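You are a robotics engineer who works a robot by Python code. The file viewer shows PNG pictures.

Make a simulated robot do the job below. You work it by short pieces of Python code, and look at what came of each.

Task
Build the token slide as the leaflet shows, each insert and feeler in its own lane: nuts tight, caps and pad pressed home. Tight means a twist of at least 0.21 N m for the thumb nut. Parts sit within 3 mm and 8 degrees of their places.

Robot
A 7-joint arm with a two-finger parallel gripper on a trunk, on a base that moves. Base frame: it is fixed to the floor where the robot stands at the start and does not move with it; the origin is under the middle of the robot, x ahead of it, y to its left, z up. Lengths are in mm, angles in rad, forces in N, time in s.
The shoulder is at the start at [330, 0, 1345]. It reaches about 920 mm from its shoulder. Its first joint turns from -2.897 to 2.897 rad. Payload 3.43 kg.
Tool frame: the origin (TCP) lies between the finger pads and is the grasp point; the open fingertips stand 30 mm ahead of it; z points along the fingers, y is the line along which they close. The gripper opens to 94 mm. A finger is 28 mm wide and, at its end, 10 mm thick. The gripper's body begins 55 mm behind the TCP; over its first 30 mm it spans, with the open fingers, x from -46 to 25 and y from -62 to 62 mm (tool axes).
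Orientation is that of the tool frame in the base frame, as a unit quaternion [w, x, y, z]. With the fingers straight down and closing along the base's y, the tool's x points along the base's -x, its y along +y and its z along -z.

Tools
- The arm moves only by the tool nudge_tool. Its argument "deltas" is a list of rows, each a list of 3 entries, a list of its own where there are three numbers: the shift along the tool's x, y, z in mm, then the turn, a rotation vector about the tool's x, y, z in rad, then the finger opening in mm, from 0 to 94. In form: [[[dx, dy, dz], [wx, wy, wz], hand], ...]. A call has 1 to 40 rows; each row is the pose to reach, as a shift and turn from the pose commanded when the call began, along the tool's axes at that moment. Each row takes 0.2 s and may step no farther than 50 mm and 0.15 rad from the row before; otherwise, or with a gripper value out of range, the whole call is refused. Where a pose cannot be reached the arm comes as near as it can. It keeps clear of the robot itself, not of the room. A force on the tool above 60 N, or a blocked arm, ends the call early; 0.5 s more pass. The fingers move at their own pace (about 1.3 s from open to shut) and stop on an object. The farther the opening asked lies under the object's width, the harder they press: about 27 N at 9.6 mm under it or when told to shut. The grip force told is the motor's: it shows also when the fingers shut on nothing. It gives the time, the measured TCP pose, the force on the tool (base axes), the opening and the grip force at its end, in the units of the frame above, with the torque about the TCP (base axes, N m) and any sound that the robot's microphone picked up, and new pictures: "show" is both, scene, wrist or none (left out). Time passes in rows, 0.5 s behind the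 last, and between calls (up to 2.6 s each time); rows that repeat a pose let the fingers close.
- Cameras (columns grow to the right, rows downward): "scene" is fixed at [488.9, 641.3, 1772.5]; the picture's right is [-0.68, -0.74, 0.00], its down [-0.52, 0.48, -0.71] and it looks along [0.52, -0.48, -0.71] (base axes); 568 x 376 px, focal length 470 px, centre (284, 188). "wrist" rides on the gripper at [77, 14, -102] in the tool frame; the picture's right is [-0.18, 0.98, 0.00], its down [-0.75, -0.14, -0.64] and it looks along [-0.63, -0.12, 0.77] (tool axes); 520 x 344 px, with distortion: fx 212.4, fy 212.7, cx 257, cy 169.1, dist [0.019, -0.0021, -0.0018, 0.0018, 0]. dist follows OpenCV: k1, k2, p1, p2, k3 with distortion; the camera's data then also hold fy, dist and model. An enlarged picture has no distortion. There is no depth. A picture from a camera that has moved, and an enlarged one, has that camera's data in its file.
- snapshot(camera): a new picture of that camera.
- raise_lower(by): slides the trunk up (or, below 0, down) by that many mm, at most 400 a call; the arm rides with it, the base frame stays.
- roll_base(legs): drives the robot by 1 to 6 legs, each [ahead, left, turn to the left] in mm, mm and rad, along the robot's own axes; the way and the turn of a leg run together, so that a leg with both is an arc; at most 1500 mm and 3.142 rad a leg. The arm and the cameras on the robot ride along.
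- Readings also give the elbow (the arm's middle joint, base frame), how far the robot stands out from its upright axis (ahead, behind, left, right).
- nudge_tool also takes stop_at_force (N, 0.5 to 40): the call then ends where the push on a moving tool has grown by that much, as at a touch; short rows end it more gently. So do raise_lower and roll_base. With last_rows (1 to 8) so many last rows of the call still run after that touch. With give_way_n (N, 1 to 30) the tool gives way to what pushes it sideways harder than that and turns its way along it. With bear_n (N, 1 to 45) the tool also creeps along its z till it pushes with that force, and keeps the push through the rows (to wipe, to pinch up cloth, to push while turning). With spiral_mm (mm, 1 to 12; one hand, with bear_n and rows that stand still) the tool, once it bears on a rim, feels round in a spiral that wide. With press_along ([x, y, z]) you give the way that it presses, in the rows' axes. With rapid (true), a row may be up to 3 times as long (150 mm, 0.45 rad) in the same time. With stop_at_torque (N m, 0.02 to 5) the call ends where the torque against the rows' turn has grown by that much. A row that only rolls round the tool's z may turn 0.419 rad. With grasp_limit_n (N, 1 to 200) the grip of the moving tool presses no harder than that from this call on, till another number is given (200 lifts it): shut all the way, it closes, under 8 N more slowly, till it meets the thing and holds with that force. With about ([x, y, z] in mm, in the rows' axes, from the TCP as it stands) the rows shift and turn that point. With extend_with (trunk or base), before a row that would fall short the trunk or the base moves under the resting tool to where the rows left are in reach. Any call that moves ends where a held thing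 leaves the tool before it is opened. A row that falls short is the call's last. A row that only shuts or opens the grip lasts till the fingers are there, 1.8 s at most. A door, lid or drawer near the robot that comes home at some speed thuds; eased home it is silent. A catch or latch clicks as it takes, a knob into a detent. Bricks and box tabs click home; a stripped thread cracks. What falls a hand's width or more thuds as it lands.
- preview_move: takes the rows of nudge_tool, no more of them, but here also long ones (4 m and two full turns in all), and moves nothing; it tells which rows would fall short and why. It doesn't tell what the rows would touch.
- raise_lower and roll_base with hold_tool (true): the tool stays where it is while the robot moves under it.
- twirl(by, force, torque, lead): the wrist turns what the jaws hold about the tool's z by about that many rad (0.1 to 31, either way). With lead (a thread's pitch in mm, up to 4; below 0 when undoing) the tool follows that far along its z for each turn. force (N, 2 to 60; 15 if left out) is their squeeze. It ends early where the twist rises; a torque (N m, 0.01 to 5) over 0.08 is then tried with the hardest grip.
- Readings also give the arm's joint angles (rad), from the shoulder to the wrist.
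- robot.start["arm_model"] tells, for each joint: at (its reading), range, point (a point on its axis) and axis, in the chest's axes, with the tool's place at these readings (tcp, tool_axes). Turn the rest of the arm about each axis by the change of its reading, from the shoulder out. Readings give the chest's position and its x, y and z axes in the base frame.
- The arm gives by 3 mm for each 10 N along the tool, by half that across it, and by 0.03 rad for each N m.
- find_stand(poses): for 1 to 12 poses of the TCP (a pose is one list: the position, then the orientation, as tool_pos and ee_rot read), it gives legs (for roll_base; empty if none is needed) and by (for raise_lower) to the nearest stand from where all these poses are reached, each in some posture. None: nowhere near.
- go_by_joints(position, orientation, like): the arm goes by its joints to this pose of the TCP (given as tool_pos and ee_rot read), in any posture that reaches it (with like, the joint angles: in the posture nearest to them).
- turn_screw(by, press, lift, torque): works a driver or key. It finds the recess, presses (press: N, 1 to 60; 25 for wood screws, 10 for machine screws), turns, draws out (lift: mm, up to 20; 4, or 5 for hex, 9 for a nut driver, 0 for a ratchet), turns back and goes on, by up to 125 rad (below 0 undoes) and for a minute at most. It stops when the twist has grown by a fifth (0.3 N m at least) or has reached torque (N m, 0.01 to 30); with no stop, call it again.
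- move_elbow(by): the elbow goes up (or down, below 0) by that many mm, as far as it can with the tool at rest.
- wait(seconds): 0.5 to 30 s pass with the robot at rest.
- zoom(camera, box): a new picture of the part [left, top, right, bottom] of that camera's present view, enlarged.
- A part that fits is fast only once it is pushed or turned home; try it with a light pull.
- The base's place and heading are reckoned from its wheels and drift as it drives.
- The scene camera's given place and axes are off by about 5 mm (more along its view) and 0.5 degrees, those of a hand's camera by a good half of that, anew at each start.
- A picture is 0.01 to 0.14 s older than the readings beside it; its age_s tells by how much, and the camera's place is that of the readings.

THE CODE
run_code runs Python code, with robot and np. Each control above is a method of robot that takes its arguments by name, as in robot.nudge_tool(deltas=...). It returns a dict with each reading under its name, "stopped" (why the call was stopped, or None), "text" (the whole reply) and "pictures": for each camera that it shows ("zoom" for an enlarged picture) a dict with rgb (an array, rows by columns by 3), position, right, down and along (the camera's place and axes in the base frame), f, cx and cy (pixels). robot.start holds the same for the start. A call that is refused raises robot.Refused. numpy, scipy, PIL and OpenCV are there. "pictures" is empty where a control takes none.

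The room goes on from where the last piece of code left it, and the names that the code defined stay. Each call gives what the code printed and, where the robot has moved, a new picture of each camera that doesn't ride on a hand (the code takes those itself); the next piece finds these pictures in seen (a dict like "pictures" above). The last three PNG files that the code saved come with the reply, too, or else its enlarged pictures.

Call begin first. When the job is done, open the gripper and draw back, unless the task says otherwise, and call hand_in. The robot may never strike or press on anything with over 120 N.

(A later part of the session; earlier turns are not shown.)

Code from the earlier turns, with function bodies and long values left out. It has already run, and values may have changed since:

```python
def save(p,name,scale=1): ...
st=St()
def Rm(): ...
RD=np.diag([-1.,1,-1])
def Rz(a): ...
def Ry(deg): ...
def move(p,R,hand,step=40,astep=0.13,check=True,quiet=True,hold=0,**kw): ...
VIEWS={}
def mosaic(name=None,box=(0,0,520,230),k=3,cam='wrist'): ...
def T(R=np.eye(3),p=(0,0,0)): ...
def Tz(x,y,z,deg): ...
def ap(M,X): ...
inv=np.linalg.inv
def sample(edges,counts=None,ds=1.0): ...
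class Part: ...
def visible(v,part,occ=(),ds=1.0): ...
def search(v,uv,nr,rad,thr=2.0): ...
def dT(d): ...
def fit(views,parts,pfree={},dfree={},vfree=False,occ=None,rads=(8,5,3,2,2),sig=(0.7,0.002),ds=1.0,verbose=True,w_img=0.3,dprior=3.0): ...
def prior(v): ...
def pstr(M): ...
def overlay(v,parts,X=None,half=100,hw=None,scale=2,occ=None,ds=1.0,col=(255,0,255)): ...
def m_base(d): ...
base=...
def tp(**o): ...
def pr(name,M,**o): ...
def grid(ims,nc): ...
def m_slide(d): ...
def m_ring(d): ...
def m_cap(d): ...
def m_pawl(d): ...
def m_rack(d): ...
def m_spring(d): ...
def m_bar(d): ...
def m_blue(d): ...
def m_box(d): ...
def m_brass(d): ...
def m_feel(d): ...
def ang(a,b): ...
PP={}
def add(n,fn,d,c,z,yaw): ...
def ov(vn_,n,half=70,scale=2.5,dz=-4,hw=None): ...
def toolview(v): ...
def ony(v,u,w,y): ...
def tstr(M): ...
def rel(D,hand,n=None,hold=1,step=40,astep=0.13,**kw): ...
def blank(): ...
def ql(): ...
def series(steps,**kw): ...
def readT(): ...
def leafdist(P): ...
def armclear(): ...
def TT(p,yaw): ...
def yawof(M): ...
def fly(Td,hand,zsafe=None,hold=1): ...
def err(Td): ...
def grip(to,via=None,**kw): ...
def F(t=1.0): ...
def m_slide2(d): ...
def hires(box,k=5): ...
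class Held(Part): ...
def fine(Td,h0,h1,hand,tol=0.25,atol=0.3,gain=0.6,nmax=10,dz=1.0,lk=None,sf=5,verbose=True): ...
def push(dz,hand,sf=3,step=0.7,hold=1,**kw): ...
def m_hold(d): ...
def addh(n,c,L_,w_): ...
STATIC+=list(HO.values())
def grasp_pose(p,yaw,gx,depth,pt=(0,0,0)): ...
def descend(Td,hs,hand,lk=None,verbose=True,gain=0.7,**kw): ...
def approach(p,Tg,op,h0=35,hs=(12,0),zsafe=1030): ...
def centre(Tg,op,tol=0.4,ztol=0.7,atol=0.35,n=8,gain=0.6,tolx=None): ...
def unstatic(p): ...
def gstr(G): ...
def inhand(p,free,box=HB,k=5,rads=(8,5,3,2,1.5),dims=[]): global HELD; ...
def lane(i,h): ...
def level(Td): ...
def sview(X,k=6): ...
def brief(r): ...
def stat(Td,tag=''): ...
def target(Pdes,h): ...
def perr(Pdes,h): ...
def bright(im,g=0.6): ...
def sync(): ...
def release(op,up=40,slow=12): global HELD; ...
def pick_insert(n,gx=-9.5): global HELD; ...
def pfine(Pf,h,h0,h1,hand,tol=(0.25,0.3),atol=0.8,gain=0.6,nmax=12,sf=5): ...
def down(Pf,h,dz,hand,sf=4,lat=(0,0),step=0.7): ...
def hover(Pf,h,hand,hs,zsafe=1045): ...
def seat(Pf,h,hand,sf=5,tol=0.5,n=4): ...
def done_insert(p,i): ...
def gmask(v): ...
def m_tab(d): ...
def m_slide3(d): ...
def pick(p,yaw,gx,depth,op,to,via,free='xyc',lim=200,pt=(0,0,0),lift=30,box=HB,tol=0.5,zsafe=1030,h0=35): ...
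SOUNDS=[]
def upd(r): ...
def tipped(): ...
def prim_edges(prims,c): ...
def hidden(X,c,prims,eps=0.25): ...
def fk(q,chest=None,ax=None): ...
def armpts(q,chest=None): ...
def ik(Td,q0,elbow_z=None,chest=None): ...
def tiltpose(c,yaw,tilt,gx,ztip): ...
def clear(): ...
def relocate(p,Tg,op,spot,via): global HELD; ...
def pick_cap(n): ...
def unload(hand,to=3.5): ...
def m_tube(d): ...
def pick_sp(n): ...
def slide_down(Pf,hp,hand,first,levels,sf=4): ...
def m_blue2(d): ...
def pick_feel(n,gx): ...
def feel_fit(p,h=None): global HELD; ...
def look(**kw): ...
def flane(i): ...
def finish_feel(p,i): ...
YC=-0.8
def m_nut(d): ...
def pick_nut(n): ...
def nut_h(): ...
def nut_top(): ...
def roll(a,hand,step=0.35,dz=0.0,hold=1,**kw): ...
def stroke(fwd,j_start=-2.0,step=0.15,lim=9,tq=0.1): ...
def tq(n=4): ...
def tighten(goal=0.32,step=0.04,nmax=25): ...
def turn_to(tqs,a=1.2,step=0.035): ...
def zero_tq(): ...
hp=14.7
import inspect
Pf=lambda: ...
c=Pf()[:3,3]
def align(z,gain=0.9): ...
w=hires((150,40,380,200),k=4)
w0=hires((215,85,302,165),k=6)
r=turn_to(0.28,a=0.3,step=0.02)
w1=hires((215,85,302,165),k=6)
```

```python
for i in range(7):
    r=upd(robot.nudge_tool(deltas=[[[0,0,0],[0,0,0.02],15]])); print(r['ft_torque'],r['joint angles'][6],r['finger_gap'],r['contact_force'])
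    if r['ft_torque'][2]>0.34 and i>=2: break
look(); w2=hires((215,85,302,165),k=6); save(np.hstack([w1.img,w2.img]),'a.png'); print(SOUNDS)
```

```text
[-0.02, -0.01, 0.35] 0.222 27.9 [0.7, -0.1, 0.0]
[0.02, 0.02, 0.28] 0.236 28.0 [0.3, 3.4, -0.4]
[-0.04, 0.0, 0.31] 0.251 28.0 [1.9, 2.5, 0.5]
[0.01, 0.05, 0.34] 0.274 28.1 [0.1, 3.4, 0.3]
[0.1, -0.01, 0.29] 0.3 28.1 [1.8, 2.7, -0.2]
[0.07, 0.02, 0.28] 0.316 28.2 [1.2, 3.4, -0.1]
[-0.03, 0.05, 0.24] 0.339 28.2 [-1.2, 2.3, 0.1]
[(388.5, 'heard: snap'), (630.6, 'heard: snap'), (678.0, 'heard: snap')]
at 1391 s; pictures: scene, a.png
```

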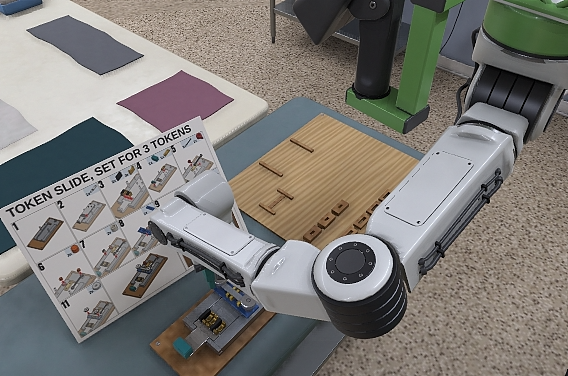

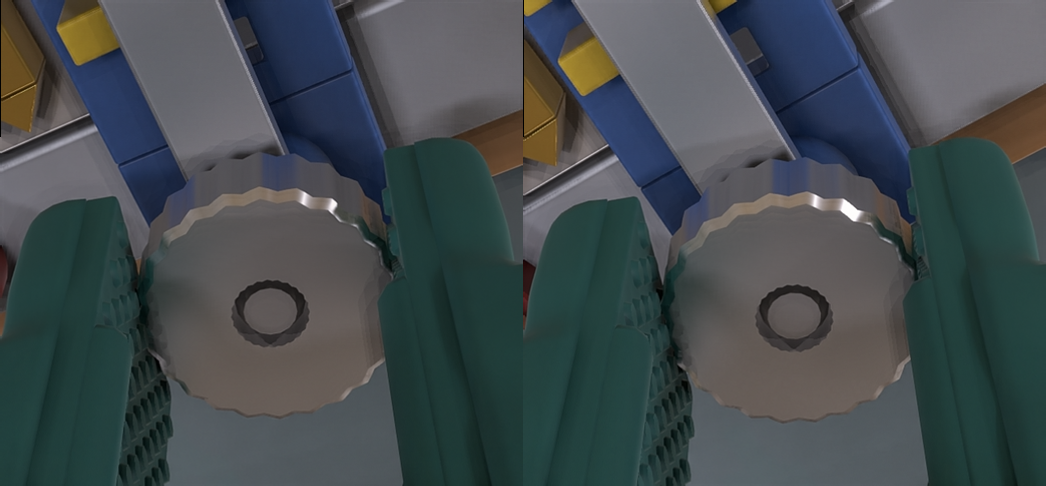

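```python
grip(38); st.T=readT(); r=push(-14,38,sf=5,step=2); brief(r); r=push(-45,38,sf=5,step=6); brief(r)
r=roll(-st.r['joint angles'][6],38); grip(94)
move([925,366,1068],Ry(4.8),94,hold=2); print(clear())
look(verbose=True); w=hires((110,0,430,190),k=5); save(w.img,'a.png'); print(w.img.shape); print(list(VIEWS.keys()))
```

```text
time_s=1392.0 tool_pos=[973.4, 371.8, 1002.9] contact_force=[0.3, 0.2, 0.0] ft_torque=[-0.02, -0.05, 0.01] finger_gap=38.6 grasp_force=0.0  ['mean force: [-0.18, 1.2, -0.21]']
time_s=1393.8 tool_pos=[973.2, 372.5, 1016.6] contact_force=[0.4, -0.2, 1.3] ft_torque=[0.02, 0.02, 0.04] finger_gap=38.6 grasp_force=0.0  
time_s=1396.0 tool_pos=[973.9, 371.1, 1060.5] contact_force=[-0.5, -0.2, -1.4] ft_torque=[0.0, 0.02, -0.01] finger_gap=38.6 grasp_force=0.1  
time_s=1398.2 tool_pos=[974.2, 371.7, 1061.3] contact_force=[0.1, 0.5, 0.2] ft_torque=[0.0, 0.01, 0.02] finger_gap=93.8 grasp_force=0.0  ['mean force: [0.15, -0.21, 0.14]']
188
tool [925.29 364.87 1068.76] yaw 4.86 tilt [-0.4   0.05] read [925.4, 365.5, 1066.9] n=3863 inl=0.77 slide [-86.92 0.16 -0.67] yaw 0.19 til
(944, 1587, 3)
['t0', 't1', 't2', 't3', 't4', 't5', 't6', 't7', 'b1', 'b2', 'b3', 'b4', 'b5', 't8', 'g40', 'g0', 's1', 's2', 's3', 'sp1v']
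at 1399 s; pictures: scene, a.png
```

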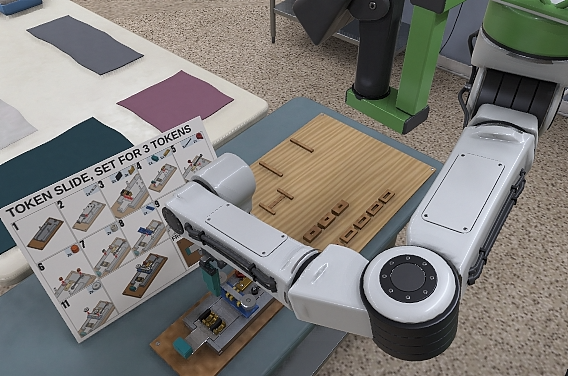

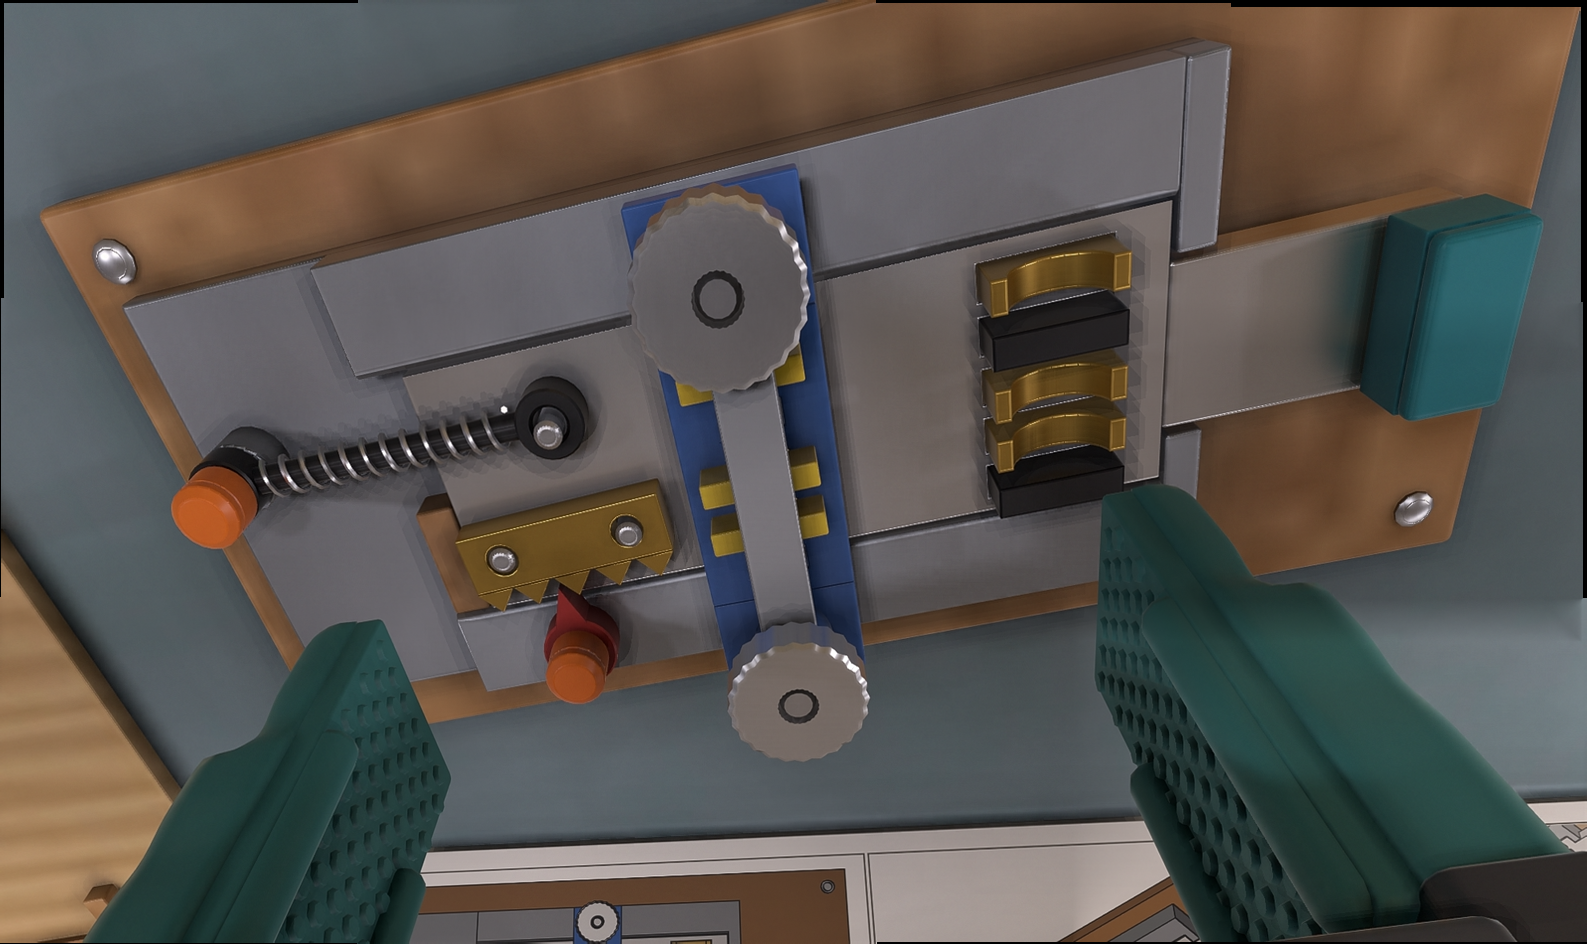

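```python
move([900,350,1120],Ry(4.8),94); print(clear())
r=move([900,60,1130],Ry(4.8),94,hold=2); brief(r); print(clear())
s=mosaic(box=(0,110,270,350),k=6,cam='scene'); save(s.img,'a.png')
s2=mosaic(box=(140,250,295,376),k=6,cam='scene'); save(s2.img,'b.png')
```

```text
238
time_s=1402.1 tool_pos=[899.3, 61.6, 1129.4] contact_force=[0.1, 0.3, 0.0] ft_torque=[0.02, -0.03, 0.03] finger_gap=93.8 grasp_force=0.1  ['mean force: [-0.01, -0.43, 0.44]']
264
at 1402 s; pictures: scene, a.png, b.png
```

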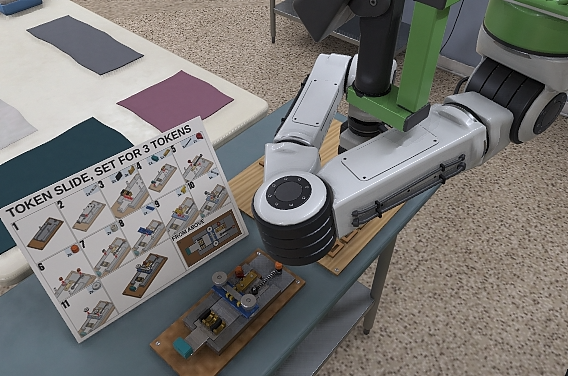

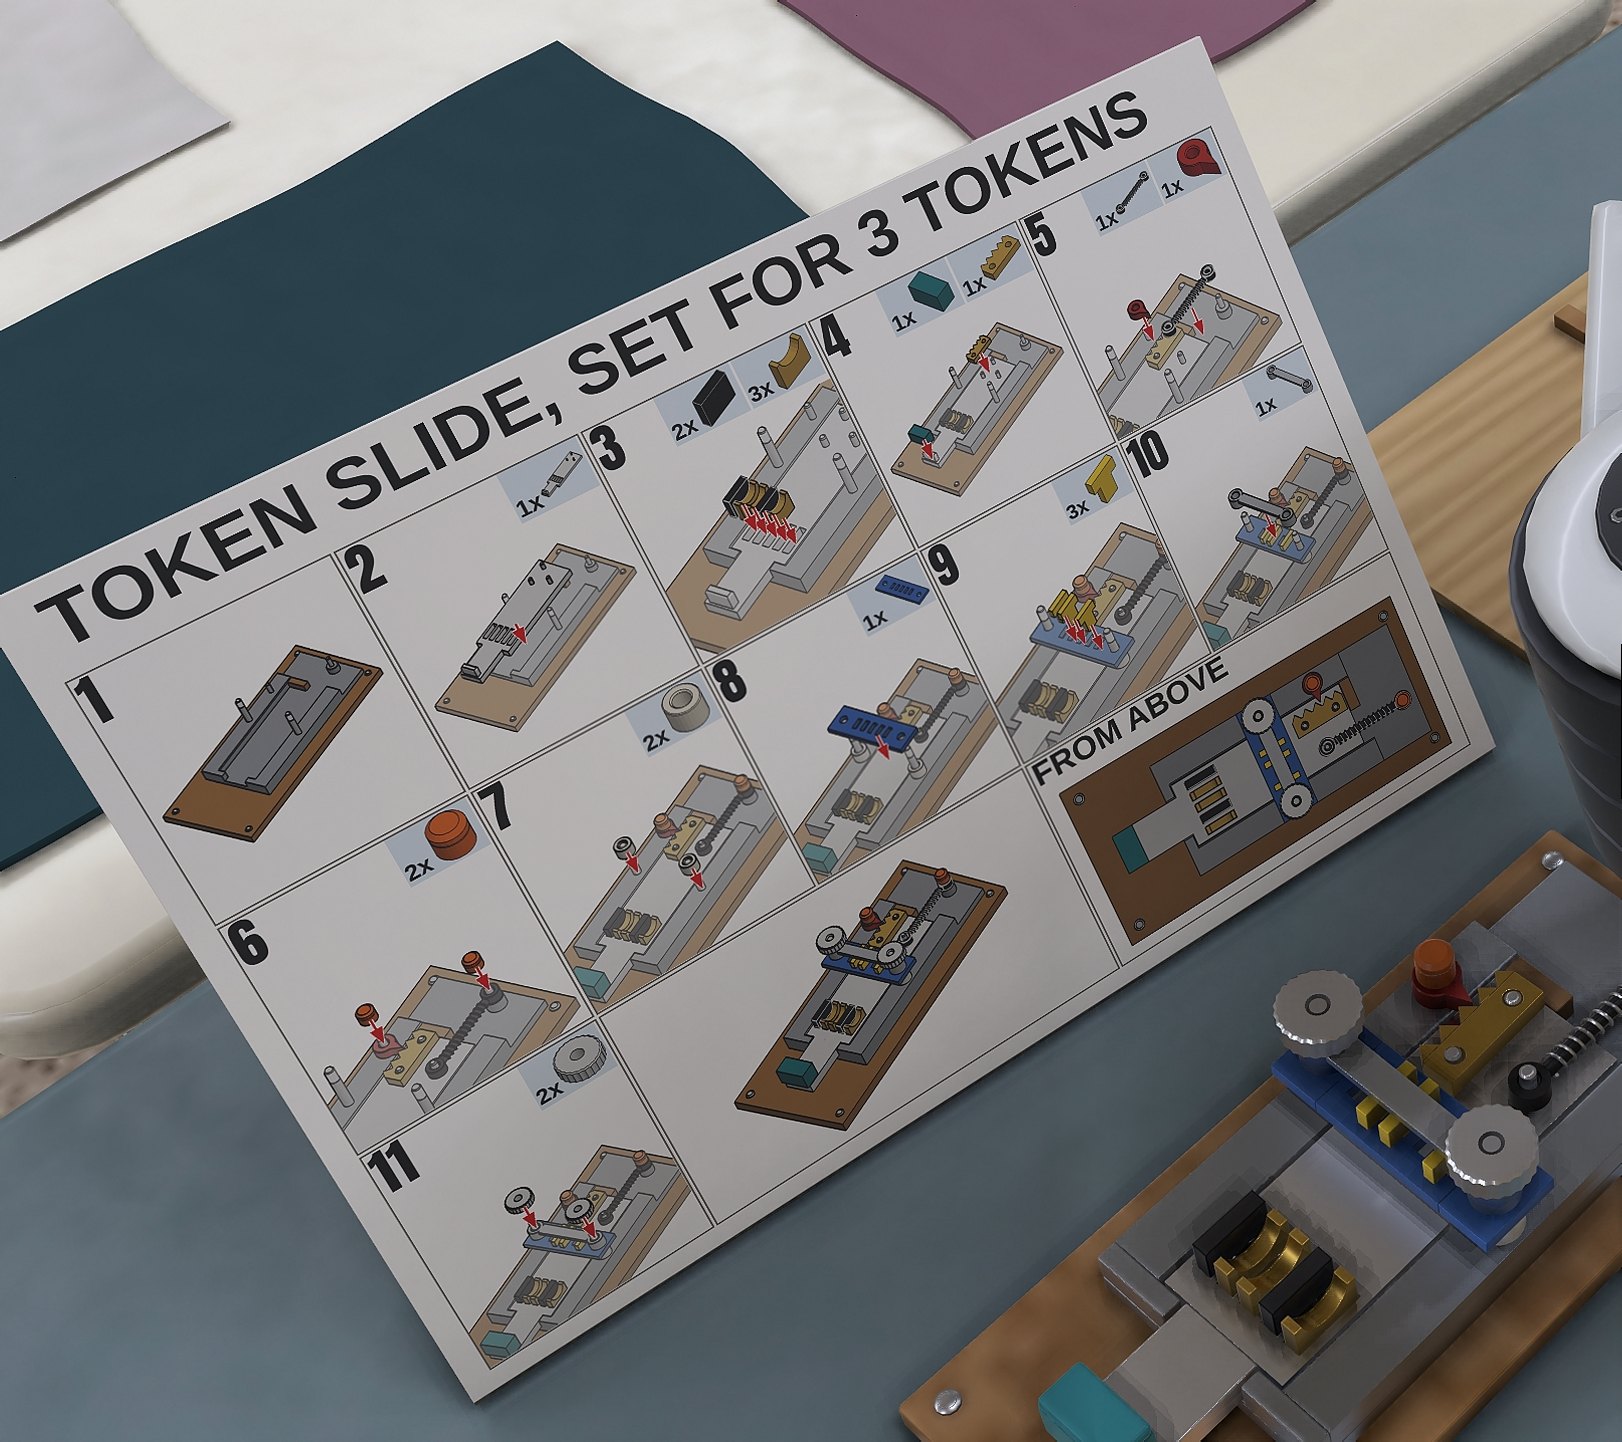

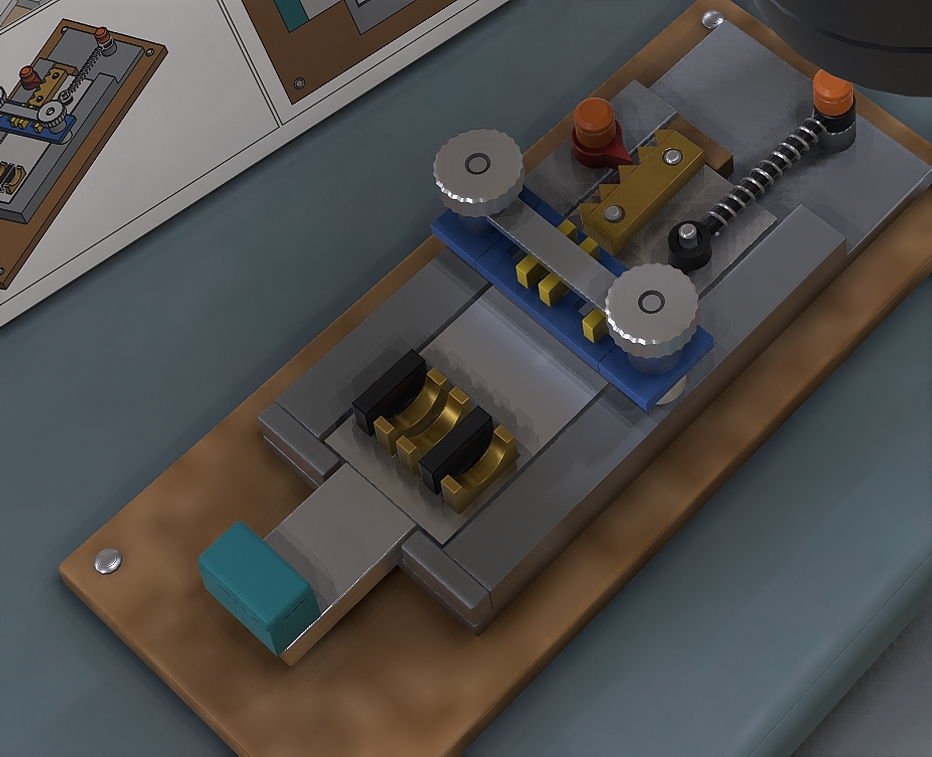

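```python
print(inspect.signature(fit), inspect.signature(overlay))
import copy
views=[w]
for n in ['pawl','rack','spring','pad','cap1','cap2','blue','bar','i1','i2','i3','k1','k2','f1','f2','f3']:
    q=PP[n]; q2=copy.copy(q); q2.M=q.M.copy()
    a=inv(base.M)@q.M
    try:
        fr='xy' if n.startswith('cap') else 'xyc'
        f=fit(views,[q2],{q2.name:fr},occ=[x for x in STATIC if x is not q]+[q2],rads=(5,3,2),verbose=False)
        b=inv(base.M)@q2.M
        print(n, a[:3,3].round(1), round(np.degrees(np.arctan2(a[1,0],a[0,0])),1),'->', b[:3,3].round(1), round(np.degrees(np.arctan2(b[1,0],b[0,0])),1), 'inl',round(f['inl'],2),f['n'])
    except Exception as e: print(n,'err',e)
print(SOUNDS); blank()
```

```text
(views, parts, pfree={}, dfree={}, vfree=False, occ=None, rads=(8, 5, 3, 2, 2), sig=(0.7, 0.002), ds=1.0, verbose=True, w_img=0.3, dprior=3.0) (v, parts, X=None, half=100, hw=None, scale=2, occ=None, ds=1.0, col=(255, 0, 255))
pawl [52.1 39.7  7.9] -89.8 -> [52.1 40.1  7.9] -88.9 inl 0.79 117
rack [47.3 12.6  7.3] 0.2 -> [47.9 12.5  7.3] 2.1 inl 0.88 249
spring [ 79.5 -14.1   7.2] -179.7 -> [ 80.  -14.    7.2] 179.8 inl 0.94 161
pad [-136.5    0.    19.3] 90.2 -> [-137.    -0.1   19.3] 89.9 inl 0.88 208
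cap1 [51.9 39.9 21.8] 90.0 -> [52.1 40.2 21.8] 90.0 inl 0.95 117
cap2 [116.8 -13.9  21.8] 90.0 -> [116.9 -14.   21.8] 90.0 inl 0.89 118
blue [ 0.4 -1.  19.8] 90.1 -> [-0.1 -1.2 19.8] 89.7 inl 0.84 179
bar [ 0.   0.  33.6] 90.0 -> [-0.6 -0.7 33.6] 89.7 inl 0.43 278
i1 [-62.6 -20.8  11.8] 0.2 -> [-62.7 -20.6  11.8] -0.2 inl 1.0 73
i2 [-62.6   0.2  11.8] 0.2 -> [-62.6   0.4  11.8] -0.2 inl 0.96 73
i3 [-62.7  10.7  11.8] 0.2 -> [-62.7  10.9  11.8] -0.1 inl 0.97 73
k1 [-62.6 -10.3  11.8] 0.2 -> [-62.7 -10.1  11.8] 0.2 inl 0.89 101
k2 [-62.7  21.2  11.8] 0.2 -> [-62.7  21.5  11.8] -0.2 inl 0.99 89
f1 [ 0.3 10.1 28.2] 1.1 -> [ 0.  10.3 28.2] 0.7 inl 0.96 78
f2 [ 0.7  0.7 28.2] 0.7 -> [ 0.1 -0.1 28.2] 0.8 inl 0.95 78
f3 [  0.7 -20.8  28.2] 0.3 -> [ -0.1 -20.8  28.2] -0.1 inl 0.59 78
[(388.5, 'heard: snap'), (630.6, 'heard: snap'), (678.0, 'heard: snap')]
at 1402 s; pictures: z.png
```

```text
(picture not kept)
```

Request:
hand_in()

```text
Handed in.
```

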